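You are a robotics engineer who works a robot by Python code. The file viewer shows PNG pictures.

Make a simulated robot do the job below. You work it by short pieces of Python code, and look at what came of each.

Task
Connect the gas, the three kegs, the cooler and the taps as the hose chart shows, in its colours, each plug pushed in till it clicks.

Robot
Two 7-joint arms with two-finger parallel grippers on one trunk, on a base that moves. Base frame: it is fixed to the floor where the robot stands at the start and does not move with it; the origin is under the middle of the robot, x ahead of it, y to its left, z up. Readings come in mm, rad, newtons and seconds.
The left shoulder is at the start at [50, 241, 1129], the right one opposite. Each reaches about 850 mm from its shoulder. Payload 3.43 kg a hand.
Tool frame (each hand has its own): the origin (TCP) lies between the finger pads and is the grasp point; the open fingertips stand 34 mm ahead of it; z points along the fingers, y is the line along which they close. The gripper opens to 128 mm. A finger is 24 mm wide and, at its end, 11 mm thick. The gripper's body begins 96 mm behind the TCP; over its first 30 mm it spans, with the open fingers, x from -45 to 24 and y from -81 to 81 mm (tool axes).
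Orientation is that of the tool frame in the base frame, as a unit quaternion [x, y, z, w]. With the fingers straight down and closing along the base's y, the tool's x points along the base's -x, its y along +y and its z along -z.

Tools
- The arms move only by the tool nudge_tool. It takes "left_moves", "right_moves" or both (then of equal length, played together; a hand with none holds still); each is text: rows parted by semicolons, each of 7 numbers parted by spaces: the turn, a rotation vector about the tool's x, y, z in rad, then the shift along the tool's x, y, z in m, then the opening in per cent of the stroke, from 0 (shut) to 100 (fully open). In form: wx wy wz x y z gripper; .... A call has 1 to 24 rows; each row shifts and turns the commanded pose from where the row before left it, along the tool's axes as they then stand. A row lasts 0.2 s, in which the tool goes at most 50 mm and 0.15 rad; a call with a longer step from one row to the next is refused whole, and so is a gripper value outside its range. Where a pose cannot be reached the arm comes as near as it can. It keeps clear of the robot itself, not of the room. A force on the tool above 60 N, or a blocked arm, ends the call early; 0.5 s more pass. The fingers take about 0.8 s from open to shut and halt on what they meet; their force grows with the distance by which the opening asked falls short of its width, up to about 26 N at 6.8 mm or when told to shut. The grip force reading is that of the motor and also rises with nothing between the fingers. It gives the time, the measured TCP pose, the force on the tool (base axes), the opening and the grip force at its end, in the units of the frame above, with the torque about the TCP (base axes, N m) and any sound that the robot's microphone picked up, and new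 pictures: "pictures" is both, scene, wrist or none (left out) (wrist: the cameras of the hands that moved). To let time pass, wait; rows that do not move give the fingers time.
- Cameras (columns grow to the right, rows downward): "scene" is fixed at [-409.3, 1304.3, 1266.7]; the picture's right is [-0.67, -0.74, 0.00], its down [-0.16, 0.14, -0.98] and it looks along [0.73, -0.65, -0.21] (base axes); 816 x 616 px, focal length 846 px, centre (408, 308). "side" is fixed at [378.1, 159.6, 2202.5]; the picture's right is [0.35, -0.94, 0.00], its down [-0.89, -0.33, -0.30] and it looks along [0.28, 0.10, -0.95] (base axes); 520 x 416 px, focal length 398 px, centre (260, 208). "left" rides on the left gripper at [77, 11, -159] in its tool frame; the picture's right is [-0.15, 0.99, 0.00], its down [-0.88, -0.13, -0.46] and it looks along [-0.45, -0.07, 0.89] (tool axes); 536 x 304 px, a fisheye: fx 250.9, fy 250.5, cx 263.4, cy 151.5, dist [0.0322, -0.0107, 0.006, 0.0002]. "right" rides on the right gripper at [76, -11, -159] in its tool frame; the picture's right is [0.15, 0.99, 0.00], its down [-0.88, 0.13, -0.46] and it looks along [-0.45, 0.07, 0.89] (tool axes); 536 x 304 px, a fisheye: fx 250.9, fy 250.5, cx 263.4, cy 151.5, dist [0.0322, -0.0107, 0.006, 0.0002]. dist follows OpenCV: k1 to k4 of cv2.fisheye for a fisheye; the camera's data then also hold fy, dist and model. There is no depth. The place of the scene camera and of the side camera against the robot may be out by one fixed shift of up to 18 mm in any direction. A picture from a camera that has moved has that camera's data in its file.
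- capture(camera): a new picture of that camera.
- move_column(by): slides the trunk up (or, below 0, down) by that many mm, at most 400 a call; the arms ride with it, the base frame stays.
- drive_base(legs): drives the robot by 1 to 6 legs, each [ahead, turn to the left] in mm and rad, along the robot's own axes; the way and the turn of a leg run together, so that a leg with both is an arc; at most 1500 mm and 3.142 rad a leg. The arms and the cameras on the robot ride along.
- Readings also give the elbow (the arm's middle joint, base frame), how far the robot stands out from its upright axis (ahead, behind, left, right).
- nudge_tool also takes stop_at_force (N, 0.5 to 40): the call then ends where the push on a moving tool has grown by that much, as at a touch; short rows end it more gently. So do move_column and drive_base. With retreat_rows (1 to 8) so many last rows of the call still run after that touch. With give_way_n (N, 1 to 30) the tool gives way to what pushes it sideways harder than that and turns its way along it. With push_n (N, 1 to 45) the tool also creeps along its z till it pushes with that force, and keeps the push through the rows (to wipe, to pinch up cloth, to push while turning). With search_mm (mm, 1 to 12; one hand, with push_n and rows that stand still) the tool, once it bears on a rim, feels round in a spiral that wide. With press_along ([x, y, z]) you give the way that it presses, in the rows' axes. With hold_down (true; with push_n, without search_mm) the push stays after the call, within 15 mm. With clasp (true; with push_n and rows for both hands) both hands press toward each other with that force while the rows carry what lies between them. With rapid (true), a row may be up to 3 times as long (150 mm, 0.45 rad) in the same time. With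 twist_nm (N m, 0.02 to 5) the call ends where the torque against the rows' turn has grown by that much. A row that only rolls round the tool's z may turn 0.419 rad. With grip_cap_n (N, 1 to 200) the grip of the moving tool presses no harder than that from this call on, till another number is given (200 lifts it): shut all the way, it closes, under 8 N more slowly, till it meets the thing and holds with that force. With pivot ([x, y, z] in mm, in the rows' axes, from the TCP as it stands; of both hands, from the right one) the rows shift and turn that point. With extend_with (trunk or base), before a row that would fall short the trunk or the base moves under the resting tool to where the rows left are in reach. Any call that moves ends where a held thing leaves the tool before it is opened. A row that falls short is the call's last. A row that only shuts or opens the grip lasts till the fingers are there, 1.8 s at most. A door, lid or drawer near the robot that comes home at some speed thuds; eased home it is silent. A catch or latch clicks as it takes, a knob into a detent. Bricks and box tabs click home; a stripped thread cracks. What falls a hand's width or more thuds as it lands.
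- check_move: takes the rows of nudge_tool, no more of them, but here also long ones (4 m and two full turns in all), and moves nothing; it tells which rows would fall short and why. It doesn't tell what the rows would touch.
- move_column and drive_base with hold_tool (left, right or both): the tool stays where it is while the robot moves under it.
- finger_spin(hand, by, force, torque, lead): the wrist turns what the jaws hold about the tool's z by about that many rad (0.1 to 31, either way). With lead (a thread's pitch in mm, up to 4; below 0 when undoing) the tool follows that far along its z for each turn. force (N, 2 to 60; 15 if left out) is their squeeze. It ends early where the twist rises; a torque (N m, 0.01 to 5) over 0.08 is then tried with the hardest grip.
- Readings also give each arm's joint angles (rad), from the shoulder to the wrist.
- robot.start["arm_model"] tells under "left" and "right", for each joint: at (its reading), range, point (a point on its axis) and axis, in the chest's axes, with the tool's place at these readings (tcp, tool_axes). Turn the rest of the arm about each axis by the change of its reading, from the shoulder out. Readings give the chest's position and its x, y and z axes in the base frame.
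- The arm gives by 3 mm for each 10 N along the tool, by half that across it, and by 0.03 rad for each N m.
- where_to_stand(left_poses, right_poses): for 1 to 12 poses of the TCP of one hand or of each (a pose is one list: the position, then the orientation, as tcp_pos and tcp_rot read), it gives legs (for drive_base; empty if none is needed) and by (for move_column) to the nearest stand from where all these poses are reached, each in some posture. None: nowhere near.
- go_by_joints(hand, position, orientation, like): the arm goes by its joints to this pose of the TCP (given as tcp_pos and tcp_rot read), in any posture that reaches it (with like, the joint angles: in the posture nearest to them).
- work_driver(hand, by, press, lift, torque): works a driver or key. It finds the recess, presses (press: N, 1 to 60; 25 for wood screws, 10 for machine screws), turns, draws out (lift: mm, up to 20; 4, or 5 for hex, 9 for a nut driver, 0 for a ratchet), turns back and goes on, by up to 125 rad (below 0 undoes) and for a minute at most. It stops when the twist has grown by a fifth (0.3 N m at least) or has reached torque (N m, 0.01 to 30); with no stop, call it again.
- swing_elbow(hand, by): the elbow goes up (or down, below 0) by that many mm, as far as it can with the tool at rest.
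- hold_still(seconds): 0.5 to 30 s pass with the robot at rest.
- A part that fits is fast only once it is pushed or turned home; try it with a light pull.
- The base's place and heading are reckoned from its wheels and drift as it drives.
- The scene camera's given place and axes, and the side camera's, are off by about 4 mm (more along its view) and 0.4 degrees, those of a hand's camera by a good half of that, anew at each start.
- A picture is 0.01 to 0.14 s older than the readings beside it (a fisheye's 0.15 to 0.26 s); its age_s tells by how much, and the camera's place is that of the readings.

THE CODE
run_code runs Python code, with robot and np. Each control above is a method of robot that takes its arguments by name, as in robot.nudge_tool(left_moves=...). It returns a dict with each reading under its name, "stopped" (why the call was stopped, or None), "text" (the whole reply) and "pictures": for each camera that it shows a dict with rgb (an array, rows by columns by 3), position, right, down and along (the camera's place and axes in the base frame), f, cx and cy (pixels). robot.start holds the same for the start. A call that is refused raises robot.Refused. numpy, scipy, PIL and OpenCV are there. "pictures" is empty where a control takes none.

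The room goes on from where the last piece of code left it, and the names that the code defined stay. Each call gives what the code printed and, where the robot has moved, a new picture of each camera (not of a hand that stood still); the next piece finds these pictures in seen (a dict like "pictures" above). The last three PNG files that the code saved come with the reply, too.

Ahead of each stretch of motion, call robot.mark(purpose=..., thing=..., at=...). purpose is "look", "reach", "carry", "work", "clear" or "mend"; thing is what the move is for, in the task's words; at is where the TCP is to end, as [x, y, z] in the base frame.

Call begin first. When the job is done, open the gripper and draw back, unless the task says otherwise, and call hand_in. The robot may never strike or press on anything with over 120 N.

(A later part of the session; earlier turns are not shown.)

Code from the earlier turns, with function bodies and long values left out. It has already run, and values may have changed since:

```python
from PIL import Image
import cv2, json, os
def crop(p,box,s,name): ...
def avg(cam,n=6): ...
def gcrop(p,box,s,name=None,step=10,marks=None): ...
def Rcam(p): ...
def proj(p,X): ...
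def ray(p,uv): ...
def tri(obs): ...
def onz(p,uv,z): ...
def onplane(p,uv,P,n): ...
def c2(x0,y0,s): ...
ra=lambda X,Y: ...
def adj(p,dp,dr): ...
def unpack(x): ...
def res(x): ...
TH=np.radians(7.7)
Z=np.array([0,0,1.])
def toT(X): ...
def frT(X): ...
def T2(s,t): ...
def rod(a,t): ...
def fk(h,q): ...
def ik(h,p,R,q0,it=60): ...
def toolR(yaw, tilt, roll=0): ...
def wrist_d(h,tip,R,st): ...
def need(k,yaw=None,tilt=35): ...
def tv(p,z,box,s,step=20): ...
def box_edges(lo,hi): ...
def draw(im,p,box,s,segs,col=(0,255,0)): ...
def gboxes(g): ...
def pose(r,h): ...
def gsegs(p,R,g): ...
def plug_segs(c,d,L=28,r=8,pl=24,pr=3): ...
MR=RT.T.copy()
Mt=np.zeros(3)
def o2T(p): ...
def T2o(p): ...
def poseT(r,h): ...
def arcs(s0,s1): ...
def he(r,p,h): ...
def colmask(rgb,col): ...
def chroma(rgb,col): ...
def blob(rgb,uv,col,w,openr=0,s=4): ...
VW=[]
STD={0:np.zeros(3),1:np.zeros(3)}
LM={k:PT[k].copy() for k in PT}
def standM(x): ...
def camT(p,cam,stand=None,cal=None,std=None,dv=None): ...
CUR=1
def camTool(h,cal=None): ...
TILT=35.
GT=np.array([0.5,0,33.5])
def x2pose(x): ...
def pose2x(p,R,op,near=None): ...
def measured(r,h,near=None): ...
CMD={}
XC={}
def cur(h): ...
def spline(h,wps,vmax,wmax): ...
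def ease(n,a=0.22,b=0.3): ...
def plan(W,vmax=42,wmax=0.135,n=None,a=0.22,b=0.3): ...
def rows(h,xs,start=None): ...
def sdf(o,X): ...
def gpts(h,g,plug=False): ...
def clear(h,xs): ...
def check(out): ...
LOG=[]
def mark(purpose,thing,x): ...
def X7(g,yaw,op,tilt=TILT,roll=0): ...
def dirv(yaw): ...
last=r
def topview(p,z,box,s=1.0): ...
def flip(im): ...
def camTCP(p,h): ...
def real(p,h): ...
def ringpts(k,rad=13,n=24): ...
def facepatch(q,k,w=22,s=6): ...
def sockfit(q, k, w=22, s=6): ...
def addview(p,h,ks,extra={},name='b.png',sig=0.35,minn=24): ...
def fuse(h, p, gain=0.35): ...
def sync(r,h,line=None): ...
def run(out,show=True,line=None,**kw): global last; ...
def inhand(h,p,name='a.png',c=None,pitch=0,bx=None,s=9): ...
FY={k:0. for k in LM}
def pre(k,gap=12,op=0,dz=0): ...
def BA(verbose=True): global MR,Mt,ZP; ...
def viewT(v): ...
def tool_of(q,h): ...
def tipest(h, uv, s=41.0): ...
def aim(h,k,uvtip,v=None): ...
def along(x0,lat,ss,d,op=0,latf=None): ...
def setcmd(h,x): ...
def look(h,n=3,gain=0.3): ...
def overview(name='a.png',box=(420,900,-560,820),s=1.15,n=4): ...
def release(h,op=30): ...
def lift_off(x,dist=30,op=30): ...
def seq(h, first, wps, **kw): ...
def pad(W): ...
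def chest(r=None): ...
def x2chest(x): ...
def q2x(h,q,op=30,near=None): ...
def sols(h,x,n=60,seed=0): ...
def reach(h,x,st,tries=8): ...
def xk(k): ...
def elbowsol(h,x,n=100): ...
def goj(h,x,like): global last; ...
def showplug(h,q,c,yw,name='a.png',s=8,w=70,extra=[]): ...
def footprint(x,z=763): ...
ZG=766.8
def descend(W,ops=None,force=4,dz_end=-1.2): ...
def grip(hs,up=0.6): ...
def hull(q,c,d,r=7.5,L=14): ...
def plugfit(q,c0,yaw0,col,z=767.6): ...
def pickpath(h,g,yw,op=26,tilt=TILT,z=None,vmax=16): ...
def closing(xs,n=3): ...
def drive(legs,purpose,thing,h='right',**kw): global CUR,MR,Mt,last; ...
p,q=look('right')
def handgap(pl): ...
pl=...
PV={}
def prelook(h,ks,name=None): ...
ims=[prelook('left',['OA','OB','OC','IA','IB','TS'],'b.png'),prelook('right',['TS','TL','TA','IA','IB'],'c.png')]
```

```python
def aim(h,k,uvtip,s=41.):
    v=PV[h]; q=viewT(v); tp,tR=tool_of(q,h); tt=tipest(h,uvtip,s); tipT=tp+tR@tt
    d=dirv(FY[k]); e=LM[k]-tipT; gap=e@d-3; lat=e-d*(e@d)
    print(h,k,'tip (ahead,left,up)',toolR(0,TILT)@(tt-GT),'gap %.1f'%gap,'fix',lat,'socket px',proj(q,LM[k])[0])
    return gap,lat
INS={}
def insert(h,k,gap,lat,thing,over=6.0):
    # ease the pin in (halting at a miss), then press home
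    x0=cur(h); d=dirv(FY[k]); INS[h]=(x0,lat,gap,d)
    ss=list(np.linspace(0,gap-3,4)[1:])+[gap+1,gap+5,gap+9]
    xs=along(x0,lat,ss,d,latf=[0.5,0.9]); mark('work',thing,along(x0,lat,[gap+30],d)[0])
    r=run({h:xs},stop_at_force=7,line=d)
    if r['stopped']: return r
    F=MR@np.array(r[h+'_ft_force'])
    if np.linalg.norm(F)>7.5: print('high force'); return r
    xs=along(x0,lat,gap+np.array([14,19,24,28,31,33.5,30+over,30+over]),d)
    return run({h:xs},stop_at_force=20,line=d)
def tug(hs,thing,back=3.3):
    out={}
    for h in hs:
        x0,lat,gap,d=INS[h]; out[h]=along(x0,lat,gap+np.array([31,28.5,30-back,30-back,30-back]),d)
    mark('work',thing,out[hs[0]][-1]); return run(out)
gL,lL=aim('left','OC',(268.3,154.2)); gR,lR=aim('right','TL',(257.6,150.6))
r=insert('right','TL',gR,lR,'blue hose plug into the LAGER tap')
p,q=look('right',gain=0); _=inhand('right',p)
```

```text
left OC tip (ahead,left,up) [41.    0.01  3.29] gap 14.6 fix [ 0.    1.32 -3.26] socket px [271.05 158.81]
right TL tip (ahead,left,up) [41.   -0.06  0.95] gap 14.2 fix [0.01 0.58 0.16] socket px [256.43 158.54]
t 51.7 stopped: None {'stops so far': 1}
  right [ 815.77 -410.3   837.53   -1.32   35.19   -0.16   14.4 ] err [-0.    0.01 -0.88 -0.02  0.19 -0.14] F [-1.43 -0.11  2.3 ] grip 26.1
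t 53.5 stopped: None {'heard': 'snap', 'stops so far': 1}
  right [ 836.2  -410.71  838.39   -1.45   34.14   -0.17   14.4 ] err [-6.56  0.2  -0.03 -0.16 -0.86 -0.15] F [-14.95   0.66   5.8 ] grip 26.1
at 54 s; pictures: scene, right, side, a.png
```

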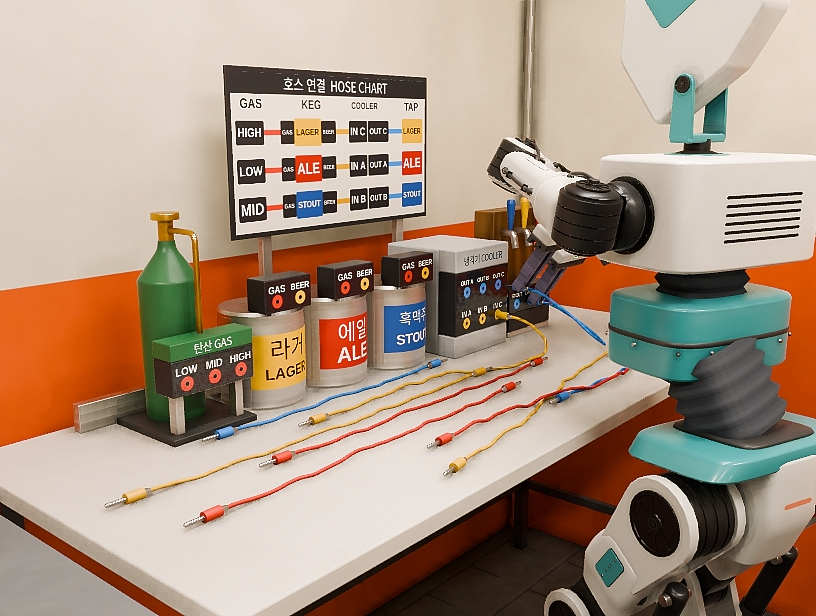

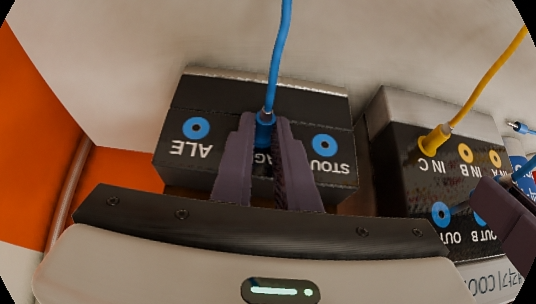

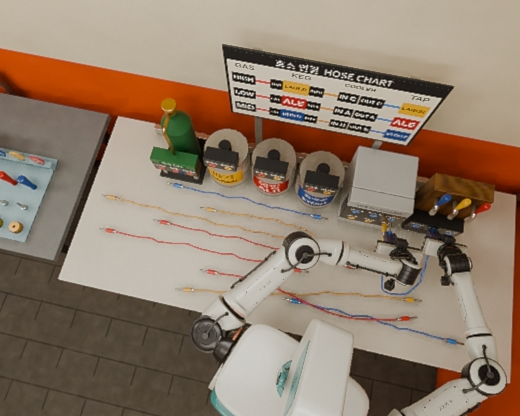

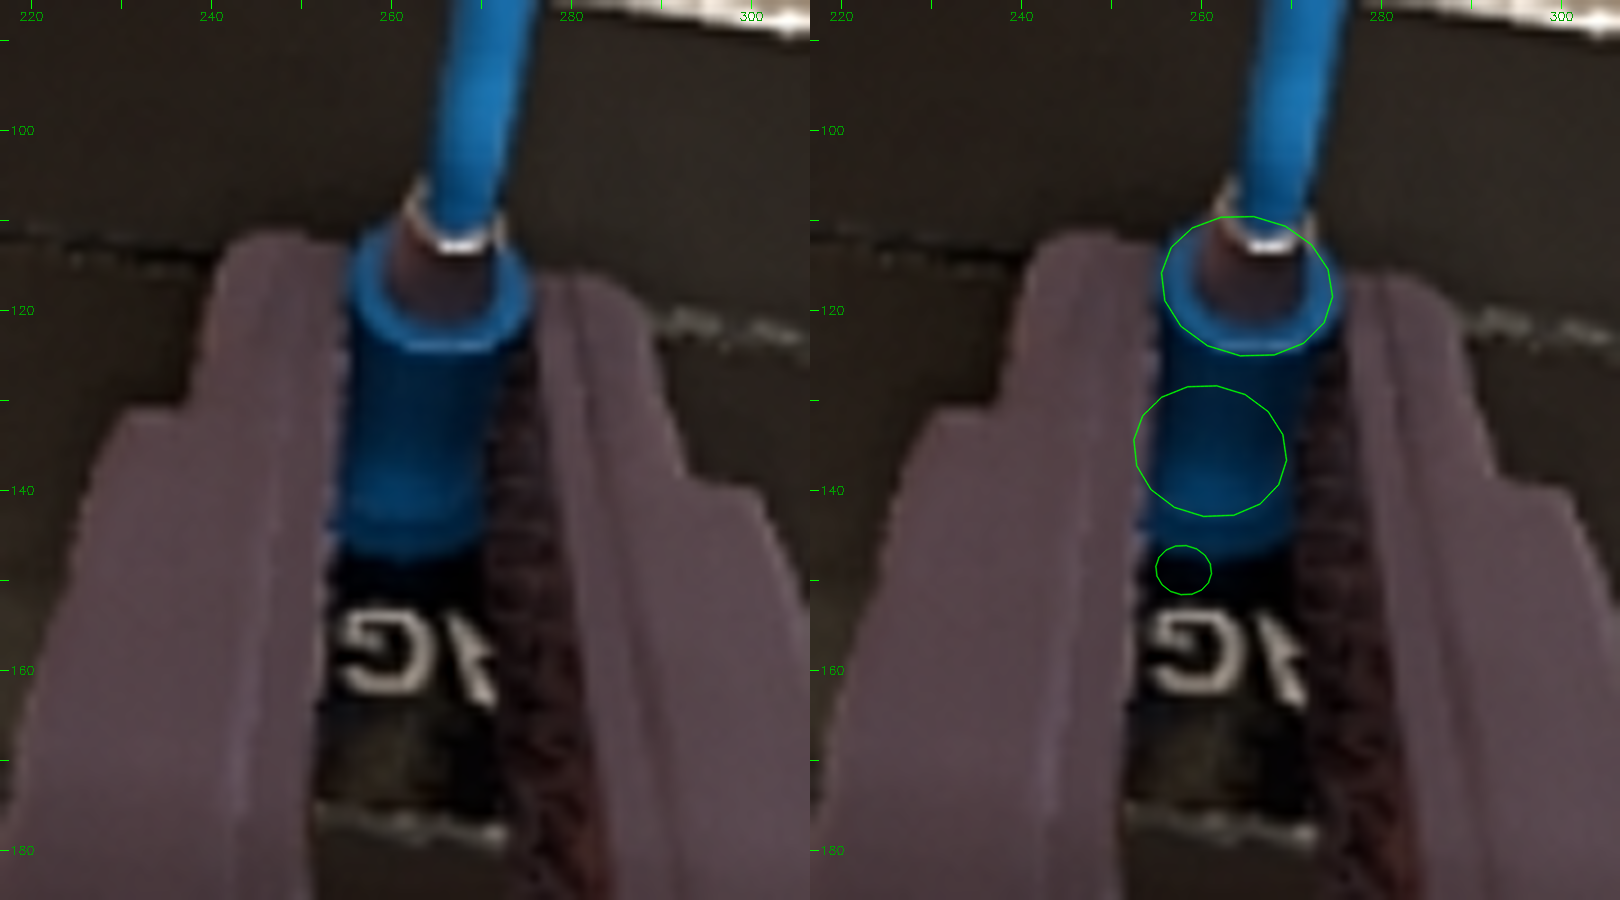

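```python
r=tug(['right'],'blue hose plug in the LAGER tap')
gL,lL=aim('left','OC',(268.3,154.1),42.)
r=insert('left','OC',gL,lL,'blue hose plug into cooler OUT C')
p,q=look('left',gain=0); _=inhand('left',p)
```

```text
t 54.6 stopped: None {'left_mean force': [0.31, -0.12, -0.3], 'right_mean force': [5.62, -0.89, 0.78], 'stops so far': 1}
  right [ 835.54 -410.49  838.83   -1.46   35.19   -0.23   14.4 ] err [ 2.07  0.21  0.42 -0.16  0.19 -0.21] F [ 5.75 -2.21  0.4 ] grip 26.0
left OC tip (ahead,left,up) [42.   -0.03  2.67] gap 13.6 fix [ 0.    1.37 -2.64] socket px [271.05 158.81]
t 56.1 stopped: None {'stops so far': 1}
  left [ 798.89 -247.79  901.13   -0.23   34.86   -0.12   14.3 ] err [-1.13 -1.13  0.43 -0.18 -0.2  -0.06] F [-4.91  1.69  0.4 ] grip 26.3
t 57.9 stopped: stopped in row 6 (left hand): the force on the tool changed by as much as was asked; the commanded pose now lies on the row's line, as far along as the tool got {'stops so far': 1}
  left [ 806.68 -247.45  901.8     0.06   33.21    0.15   14.3 ] err [-20.35  -0.78   1.1    0.11  -1.85   0.2 ] F [ 1.81 -0.05  2.4 ] grip 26.4
at 58 s; pictures: scene, left, side, a.png
```

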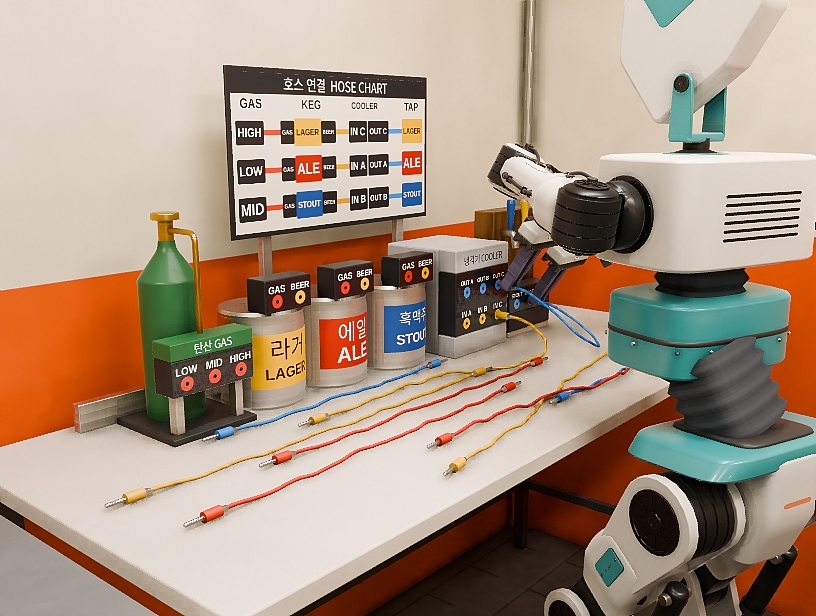

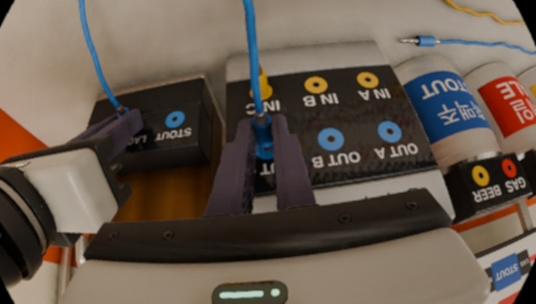

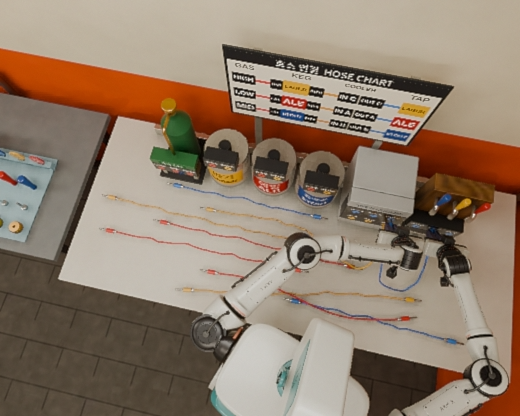

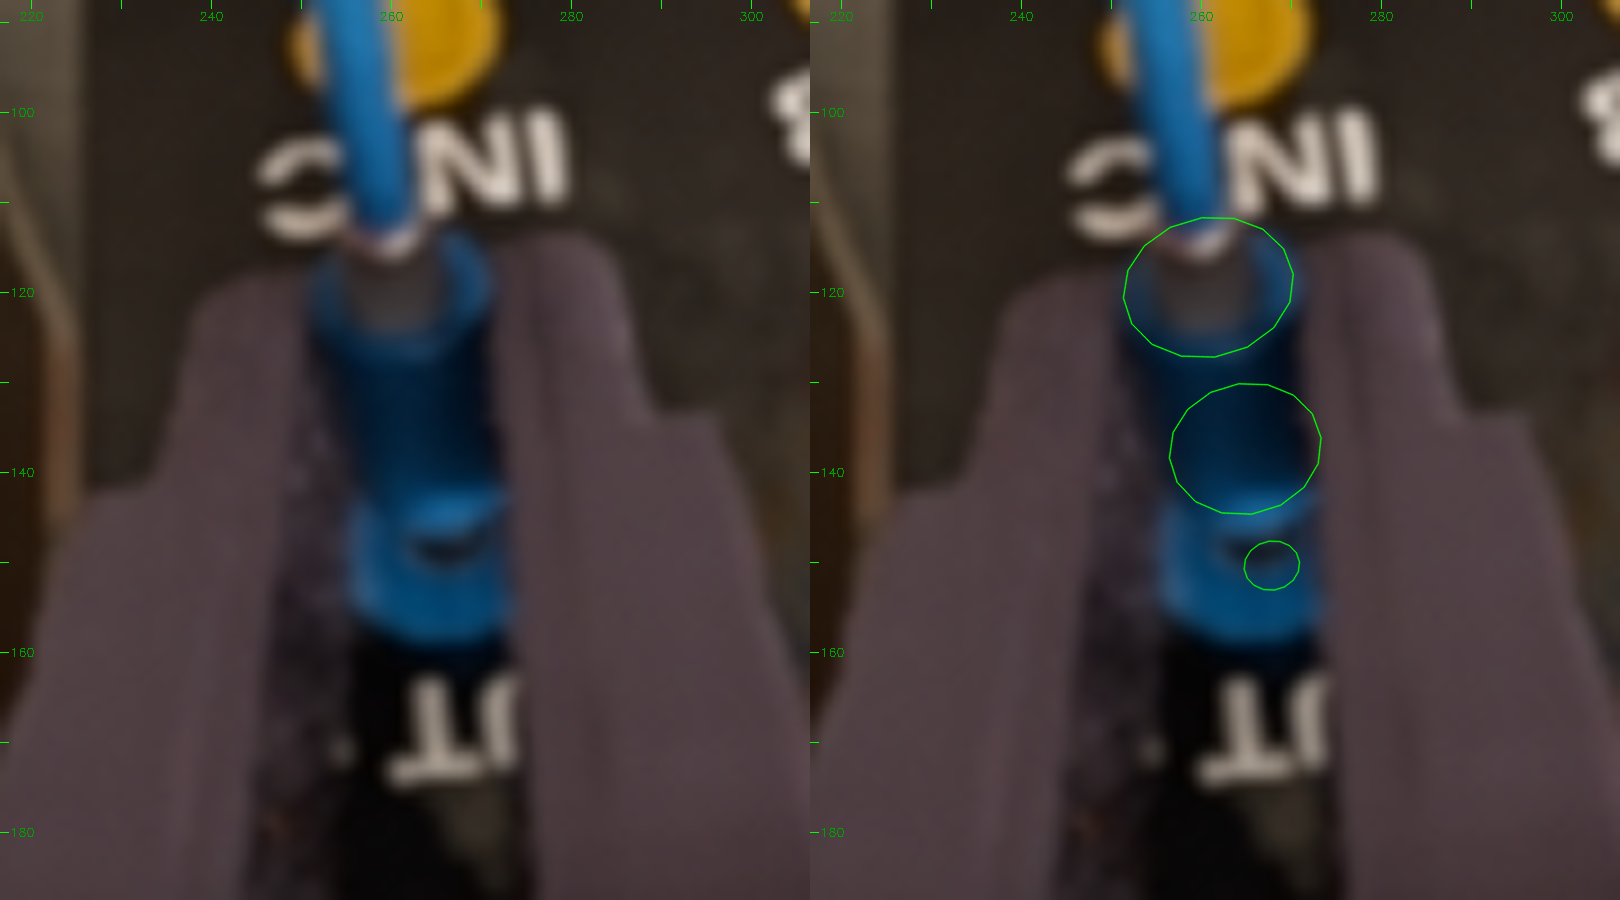

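```python
print(r['text'])
for rr in LOG[-5:]: print(rr['time_s'],MR@np.array(rr['left_ft_force']),MR@np.array(rr['left_ft_torque']),MR@np.array(rr['right_ft_force']),MR@np.array(rr['right_ft_torque']))
print(real(p,'left'),cur('left'),LM['OC'])
qq=camT(p,'left'); ims=[]
for k in ('OA','OB','OC','IA','IB','TS'):
    f,im=sockfit(qq,k); ims.append(im); print(k,f and (f['d'],f['rad'],f['n']))
Image.fromarray(np.hstack(ims)).save('b.png')
c_=camT(avg('scene',4),'scene'); pr,qr=look('right',gain=0)
im1=gcrop(c_,(480,255,560,335),9); cc=proj(qr,LM['OC']-[25,0,0])[0].astype(int); print(cc)
im2=gcrop(qr,(446,150,526,230),9); Image.fromarray(np.hstack([im1,im2])).save('a.png')
```

```text
time_s: 57.9
left_tcp_pos: [818.6, -134.4, 930.1]
left_tcp_rot: [-0.066, 0.956, 0.021, 0.285]
left_ft_force: [1.8, 0.2, 2.4]
left_ft_torque: [0.01, 0.03, -0.01]
left_finger_gap: 14.3
left_grasp_force: 26.4
left_joint angles: [1.765, -0.237, -1.943, 0.929, 1.382, -1.326, 1.574]
left_elbow: [594.2, 126.6, 1181.9]
right_tcp_pos: [868.4, -291.4, 866.6]
right_tcp_rot: [-0.055, 0.952, 0.015, 0.302]
right_ft_force: [-1.8, -1.1, 1.3]
right_ft_torque: [0.04, 0.06, 0.06]
right_finger_gap: 14.4
right_grasp_force: 26.2
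right_joint angles: [1.606, 0.576, -1.887, 1.21, -1.684, 0.726, -2.721]
right_elbow: [456.8, -400.6, 1133.6]
left joints allow a turn about the tool's z of: [4.538, -1.396]
trunk travel left (down, up): [-302.0, 99.0]
robot x, y, heading: [228.2, 52.9, -0.21]
stands out: [732.0, 280.0, 302.0, 464.0]
chest position: [227.9, 52.8, 1131.3]
chest axes: [[0.9777, -0.2101, 0.0006], [0.2101, 0.9777, -0.0001], [-0.0006, 0.0002, 1.0]]
stops so far: 1
stopped in row 6 (left hand): the force on the tool changed by as much as was asked; the commanded pose now lies on the row's line, as far along as the tool got
51.7 [ 0.43 -0.56 -0.2 ] [ 0.01 -0.01 -0.01] [-1.43 -0.11  2.3 ] [-0.02 -0.16  0.  ]
53.5 [ 0.92  0.78 -0.7 ] [0.   0.   0.04] [-14.95   0.66   5.8 ] [0.08 0.19 0.07]
54.6 [0.75 0.3  0.  ] [-0.01 -0.03  0.01] [ 5.75 -2.21  0.4 ] [-0.04  0.01 -0.04]
56.1 [-4.91  1.69  0.4 ] [0.03 0.08 0.05] [ 6.73 -1.74  0.3 ] [-0.03 -0.03 -0.01]
57.9 [ 1.81 -0.05  2.4 ] [ 0.01  0.03 -0.01] [-1.93 -0.84  1.3 ] [0.05 0.05 0.06]
[ 808.02 -247.21  903.77    0.27   33.29    0.01    0.  ] [ 808.23 -246.66  900.7    -0.04   35.06   -0.06    0.  ] [ 835.63 -247.12  903.35]
OA (array([0.02, 1.83]), np.float64(12.510275941223984), 69)
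OB (array([-0.24,  1.83]), np.float64(12.386442688426019), 72)
OC (array([-0.98,  4.74]), np.float64(9.752390293954745), 37)
IA (array([-0.16,  1.57]), np.float64(12.535017103743956), 57)
IB (array([-0.35,  1.76]), np.float64(12.680093596361912), 66)
TS (array([-0.07,  2.51]), np.float64(12.374121018454368), 54)
[457 207]
at 58 s; pictures: b.png, a.png
```

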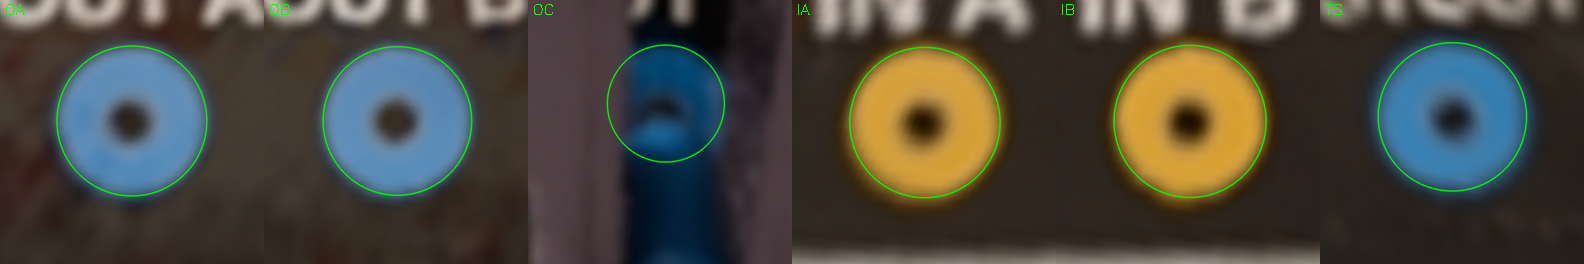

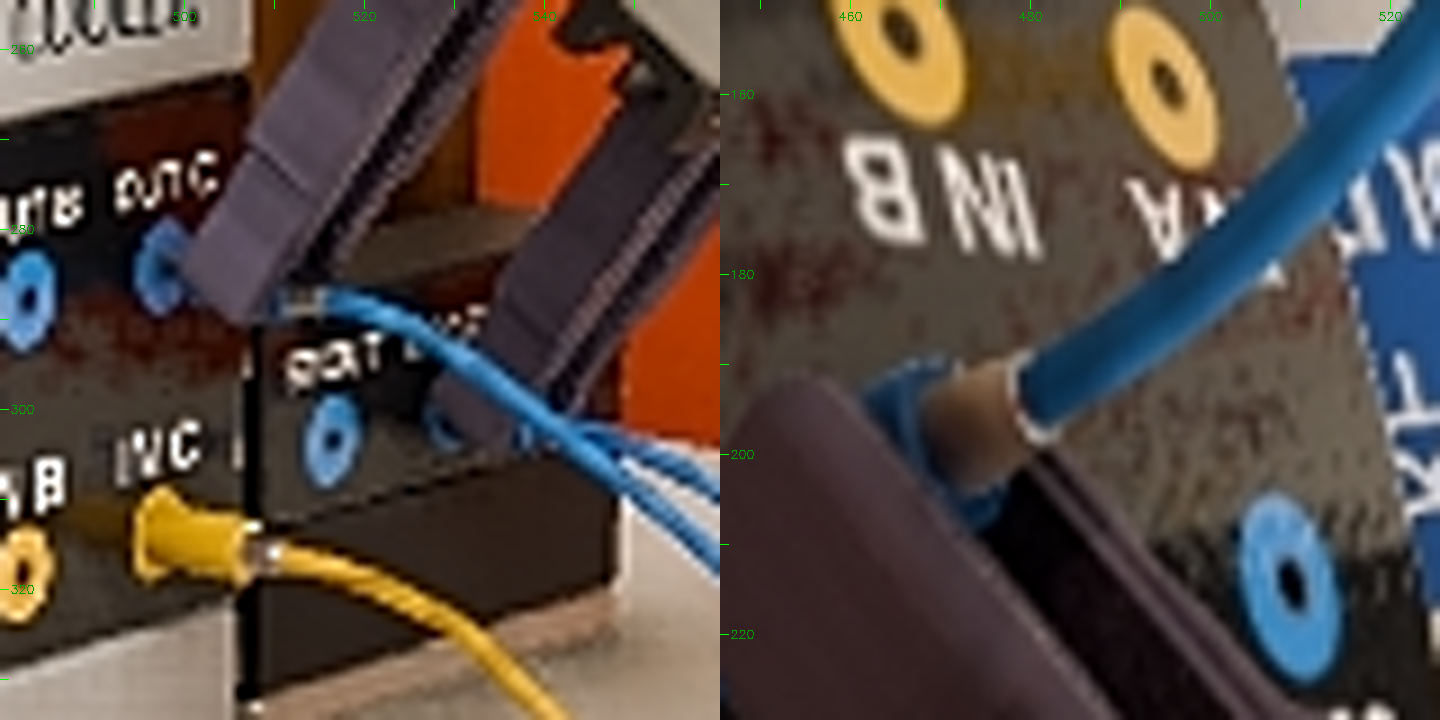

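```python
sync(last,'left'); sync(last,'right'); x1=cur('left'); print(x1,cur('right')); d=dirv(0)
xs=[]
for s,up,dt in ((3,0.6,-0.3),(6,1.1,-0.5),(9,1.4,-0.6),(12,1.6,-0.6),(14.5,1.7,-0.6),(17,1.8,-0.6),(19,1.9,-0.6),(21,2,-0.6),(21,2,-0.6)):
    x=x1.copy(); x[:3]+=d*s+[0,0,up]; x[4]+=dt; x[6]=0; xs.append(x)
mark('work','blue hose plug into cooler OUT C',xs[4]); r=run({'left':np.array(xs)},stop_at_force=24)
print(MR@np.array(r['left_ft_torque']))
p,q=look('left',gain=0); _=inhand('left',p); print(real(p,'left'))
```

```text
[ 807.35 -247.33  902.78    0.17   33.25    0.08    0.  ] [ 834.7  -411.26  838.55   -1.36   35.22   -0.2     0.  ]
t 59.9 stopped: None {'heard': 'snap', 'stops so far': 1}
  left [ 819.77 -247.69  902.53    0.26   31.68    0.55   14.3 ] err [-8.57 -0.36 -2.25  0.09 -0.97  0.47] F [-14.96   6.41   3.4 ] grip 26.0
[0.13 0.27 0.21]
[ 820.   -245.97  904.21    0.44   31.66    0.51    0.  ]
at 60 s; pictures: scene, left, side, a.png
```

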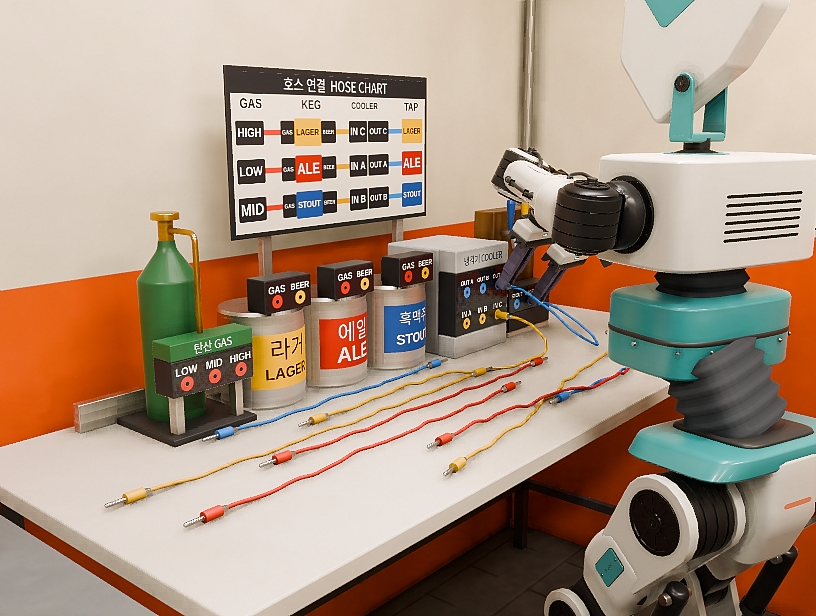

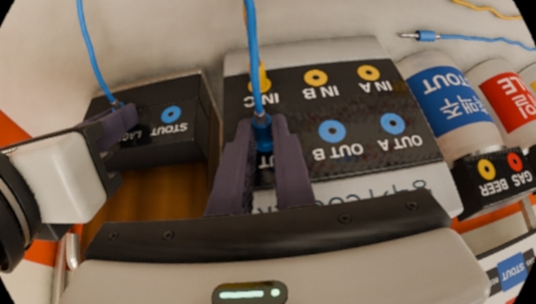

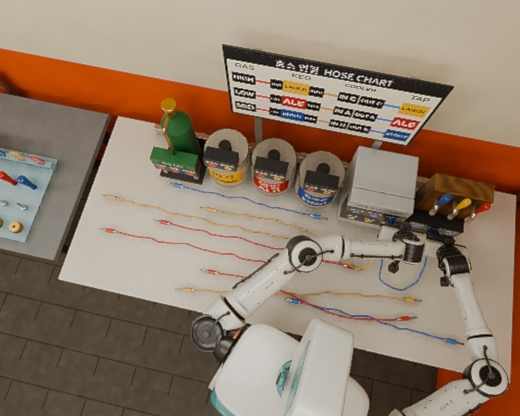

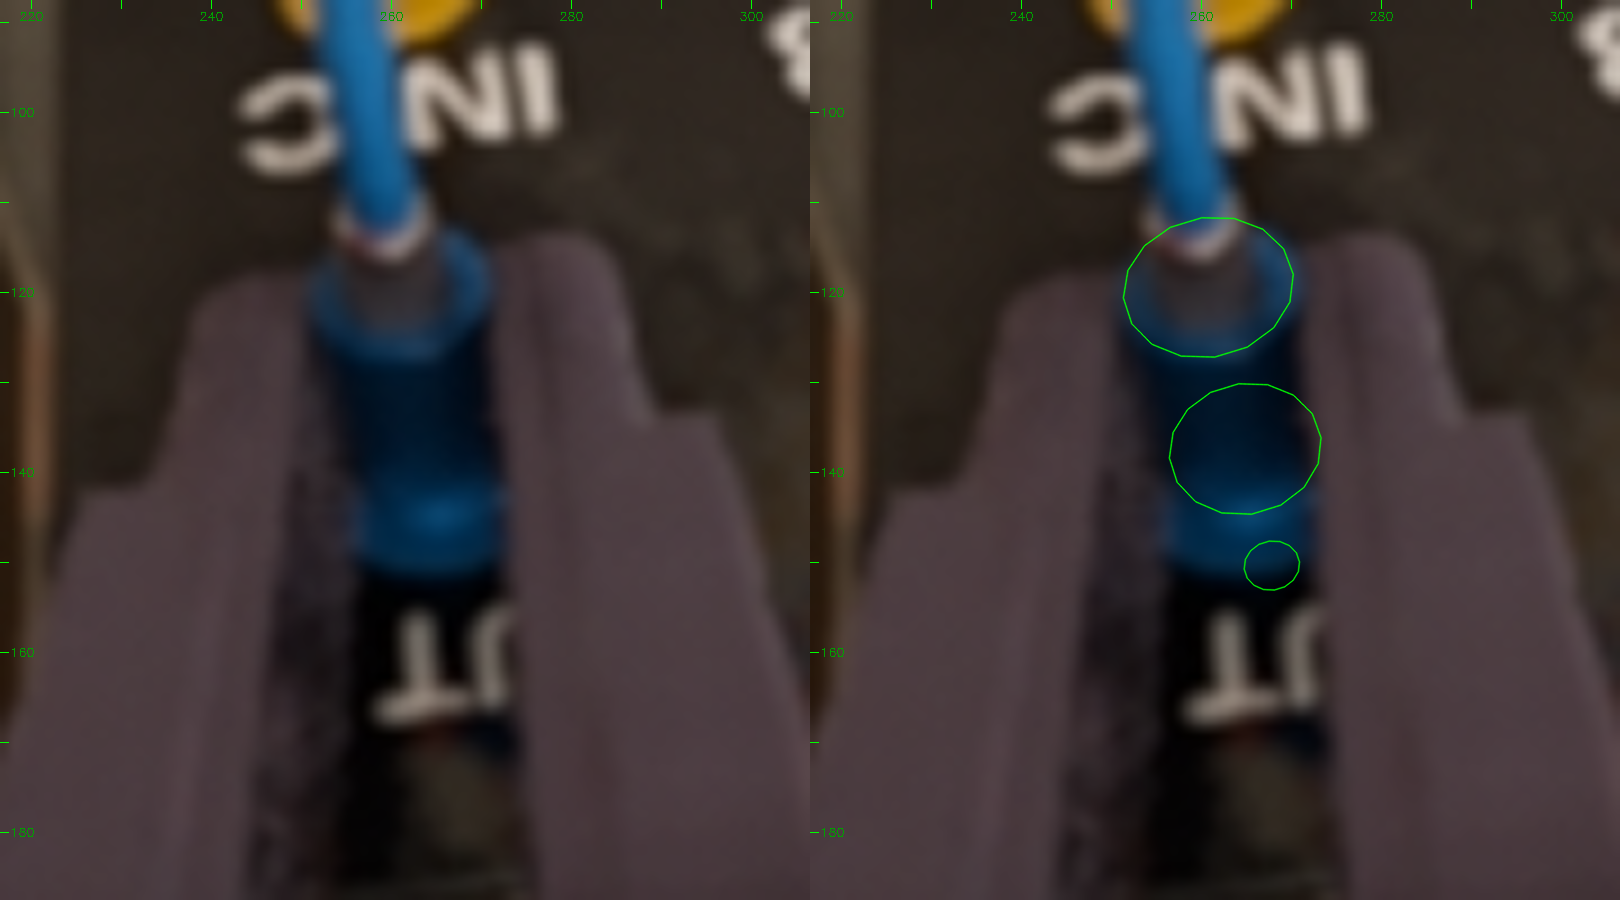

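```python
x=cur('left'); xs=[]
for u,dz in ((823.5,-0.8),(819,-1.5),(816.6,-1.8),(816.6,-1.8),(816.6,-1.8)):
    y=x.copy(); y[0]=u; y[2]+=dz; y[6]=0; xs.append(y)
mark('work','blue hose plug in cooler OUT C',xs[-1]); r=run({'left':np.array(xs)})
g=LM['Y2R'].copy(); print(g); yaw=-90; hov=X7(np.r_[g[:2],ZG]-dirv(yaw)*11+[0,0,22],yaw,24)
relL=release('left'); relR=release('right')
Lp=seq('left',relL,[lift_off(relL[-1]),X7([745,-140,925],-35,28),X7([725,-35,840],-80,24),hov],vmax=36)
Rp=seq('right',relR,[lift_off(relR[-1]),X7([720,-420,950],0,30),X7([650,-400,990],8,30)],vmax=30)
pl=pad({'left':Lp,'right':Rp}); check(pl); print(handgap(pl))
```

```text
t 60.9 stopped: None {'left_mean force': [6.27, -0.87, 4.23], 'right_mean force': [-2.93, 0.62, 2.39], 'stops so far': 1}
  left [ 819.38 -246.98  901.98    0.17   32.85    0.14   14.3 ] err [ 2.78  0.35 -1.    0.    0.2   0.06] F [ 6.32 -1.78  4.5 ] grip 25.6
[725.75 -22.26 768.11]
left 23 rows {'finger': (5.0, 'cooler', 0), 'body': (67.8, 'headS', 22), 'cam': (111.3, 'headA', 22)}
right 23 rows {'finger': (-2.3, 'tapbox', 2), 'body': (55.3, 'taps', 2), 'cam': (157.8, 'taps', 0)}
every row is in reach
29.0
at 61 s; pictures: scene, side
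```

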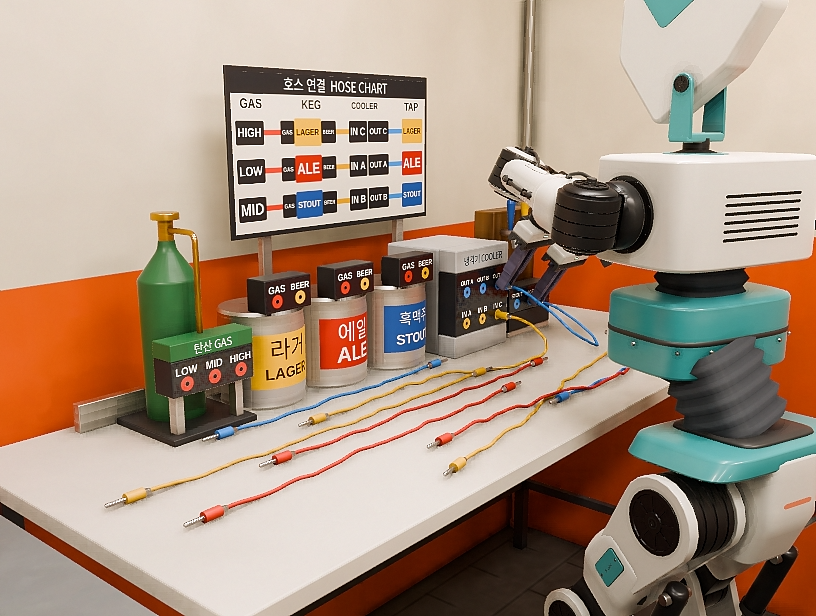

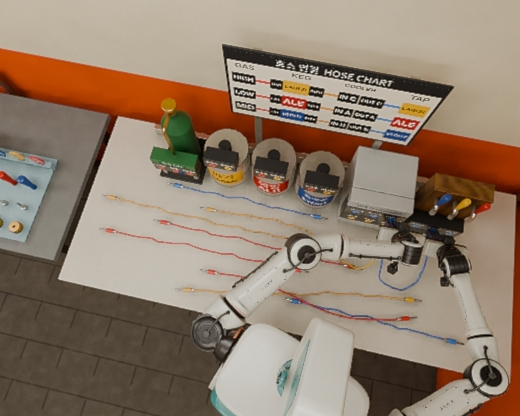

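```python
def release(h,op=28):
    a=cur(h); a[6]=op; return np.array([a,a])
relL=release('left'); relR=release('right')
Lp=seq('left',relL,[lift_off(relL[-1],32,28),X7([745,-140,925],-35,28),X7([725,-35,840],-80,24),hov],vmax=38)
Rp=seq('right',relR,[lift_off(relR[-1],32,28),X7([730,-415,940],0,30),X7([660,-400,980],8,30)],vmax=24)
pl=pad({'left':Lp,'right':Rp}); check(pl); print(handgap(pl))
mark('reach','yellow hose plug',hov); r=run(pl)
p,q=look('left'); g,yw=plugfit(q,g,-90,'Y'); _=showplug('left',q,g,yw,extra=footprint(X7(g,yw,22)),w=60,s=9)
```

```text
left 22 rows {'finger': (7.5, 'cooler', 0), 'body': (67.8, 'headS', 21), 'cam': (111.3, 'headA', 21)}
right 22 rows {'finger': (0.2, 'tapbox', 0), 'body': (57.8, 'taps', 1), 'cam': (160.3, 'taps', 0)}
every row is in reach
31.1
t 66.6 stopped: None {'stops so far': 1}
  left [726.16 -10.54 785.16 -90.08  34.96  -0.08  24.4 ] err [ 0.42  0.72 -3.64 -0.08 -0.04 -0.08] F [0.93 0.17 0.3 ] grip 0.1
  right [ 661.31 -397.89  979.21    7.94   35.11   -0.3    28.5 ] err [ 1.31  2.11 -0.79 -0.06  0.11 -0.3 ] F [-0.16  0.32  0.3 ] grip 0.1
plug [722.91 -31.14 -88.25] score 20.2
box (np.int64(200), np.int64(62), np.int64(320), np.int64(182)) scale 9
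at 67 s; pictures: scene, right, left, side, a.png
```

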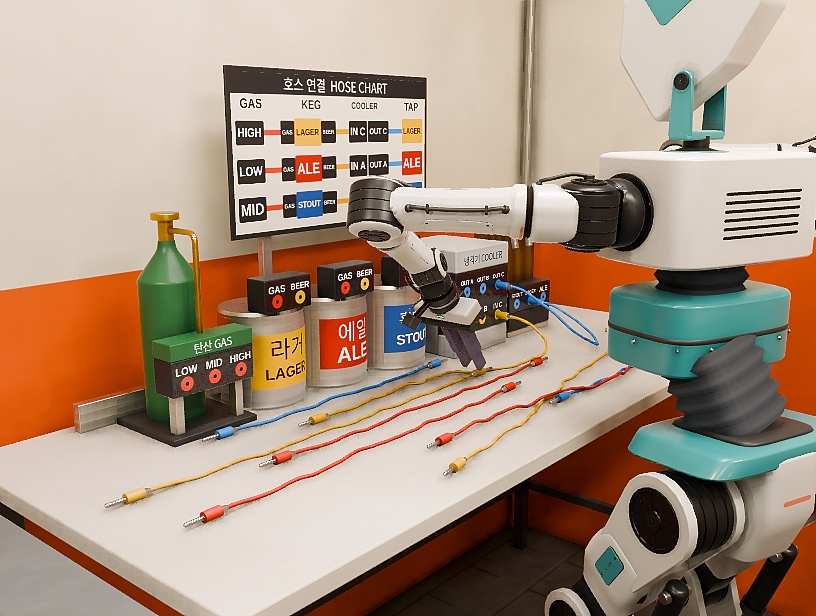

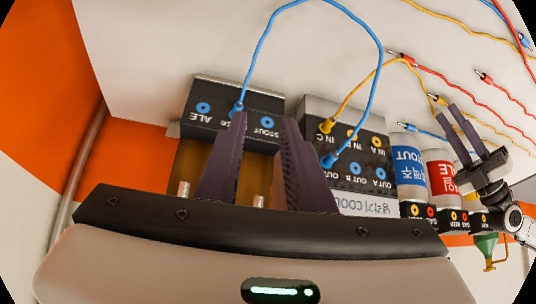

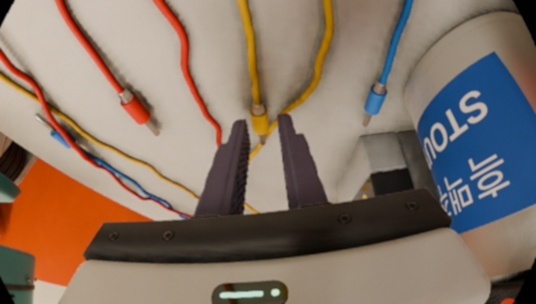

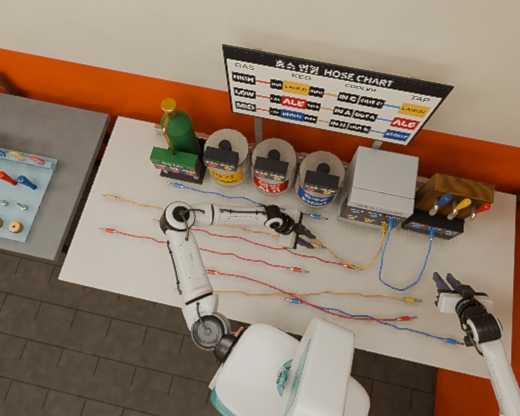

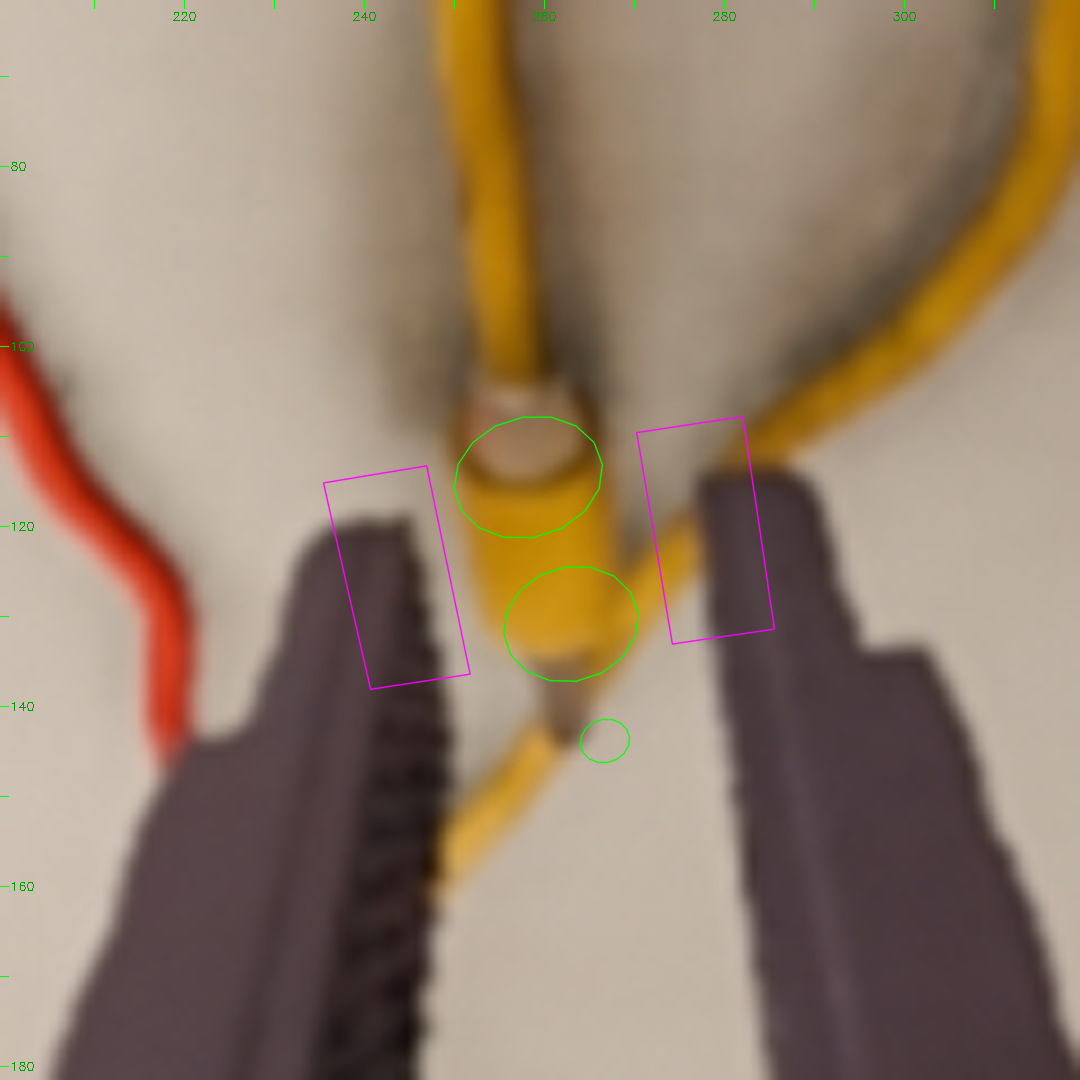

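```python
p0=avg('left',3); print(real(p0,'left'),measured(last,'left',XC['left']),cur('left'))
p=fuse('left',p0,0.6); XC['left']=cur('left'); q=camT(p,'left'); print(XC['left'])
for k,c,y0 in (('B1R','B',-90),('R2R','R',-90)): print(LM[k]); plugfit(q,LM[k],y0,c)
a=onz(q,(257.3,109.8),767.8); b=onz(q,(260.5,127.3),768.2); t_=onz(q,(262.5,141.7),769.5); print(a,b,t_)
g=(a+b)/2; yw=np.degrees(np.arctan2(*(t_-a)[[1,0]])); print(g,yw)
_=showplug('left',q,g,yw,extra=footprint(X7([g[0],g[1],ZG],yw,21)),w=45,s=10)
Image.fromarray(tv(q,763,(690,790,-90,40),8,10)).save('b.png')
```

```text
[725.93 -12.   787.28 -89.93  34.94  -0.26  24.  ] [726.16 -10.54 785.16 -90.08  34.96  -0.08  24.4 ] [725.84 -11.26 788.03 -90.    34.99  -0.05  24.  ]
[725.96 -11.27 786.94 -90.01  34.97  -0.12  24.  ]
[831.92 -12.   768.15]
plug [830.7  -15.46 -89.49] score 33.2
[621.51  23.36 768.36]
plug [620.57  20.71 -91.08] score 38.5
[722.9   -9.16 767.8 ] [722.08 -36.56 768.2 ] [720.74 -62.07 769.5 ]
[722.49 -22.86 768.  ] -92.34314464314335
box (np.int64(213), np.int64(73), np.int64(303), np.int64(163)) scale 10
at 67 s; pictures: a.png, b.png
```

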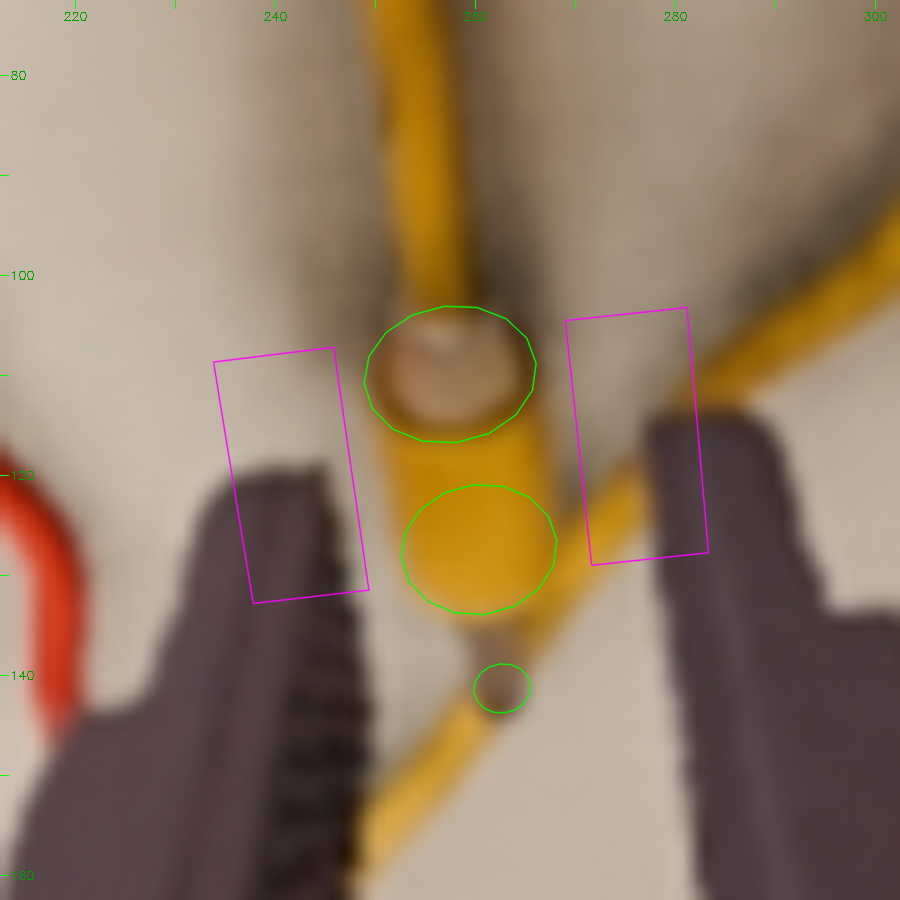

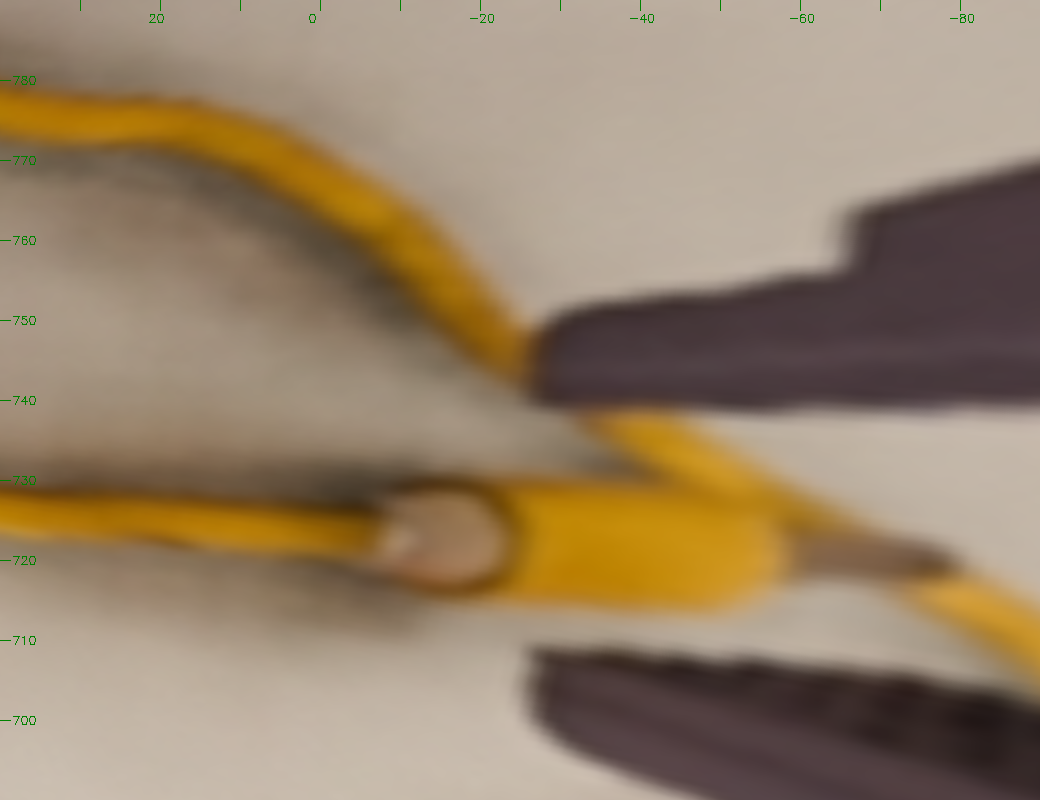

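```python
g=np.array([722.7,-21.6,ZG]); yw=-92
mark('reach','yellow hose plug',X7(g,yw,22)); r=descend({'left':(g,yw)},{'left':22},dz_end=-0.8)
r=grip(['left'],up=0.3); p,q=look('left'); _=inhand('left',p); print(real(p,'left'))
```

```text
t 68.2 stopped: None {'stops so far': 1}
  left [721.53 -19.77 767.1  -92.24  34.77   0.1   22.8 ] err [-1.17  1.83  1.1  -0.24 -0.19  0.1 ] F [0.21 0.78 2.9 ] grip 0.1
t 69.3 stopped: None {'left_mean force': [-0.92, 0.88, 2.66], 'right_mean force': [-0.39, -0.16, 0.0], 'stops so far': 1}
  left [721.9  -20.36 767.12 -92.22  34.85   0.18  14.3 ] err [-0.8   1.24  0.82 -0.22 -0.11  0.18] F [-1.23  0.57  3.  ] grip 25.8
[721.57 -22.41 768.07 -92.25  34.79   0.06   0.  ]
at 69 s; pictures: scene, left, side, a.png
```

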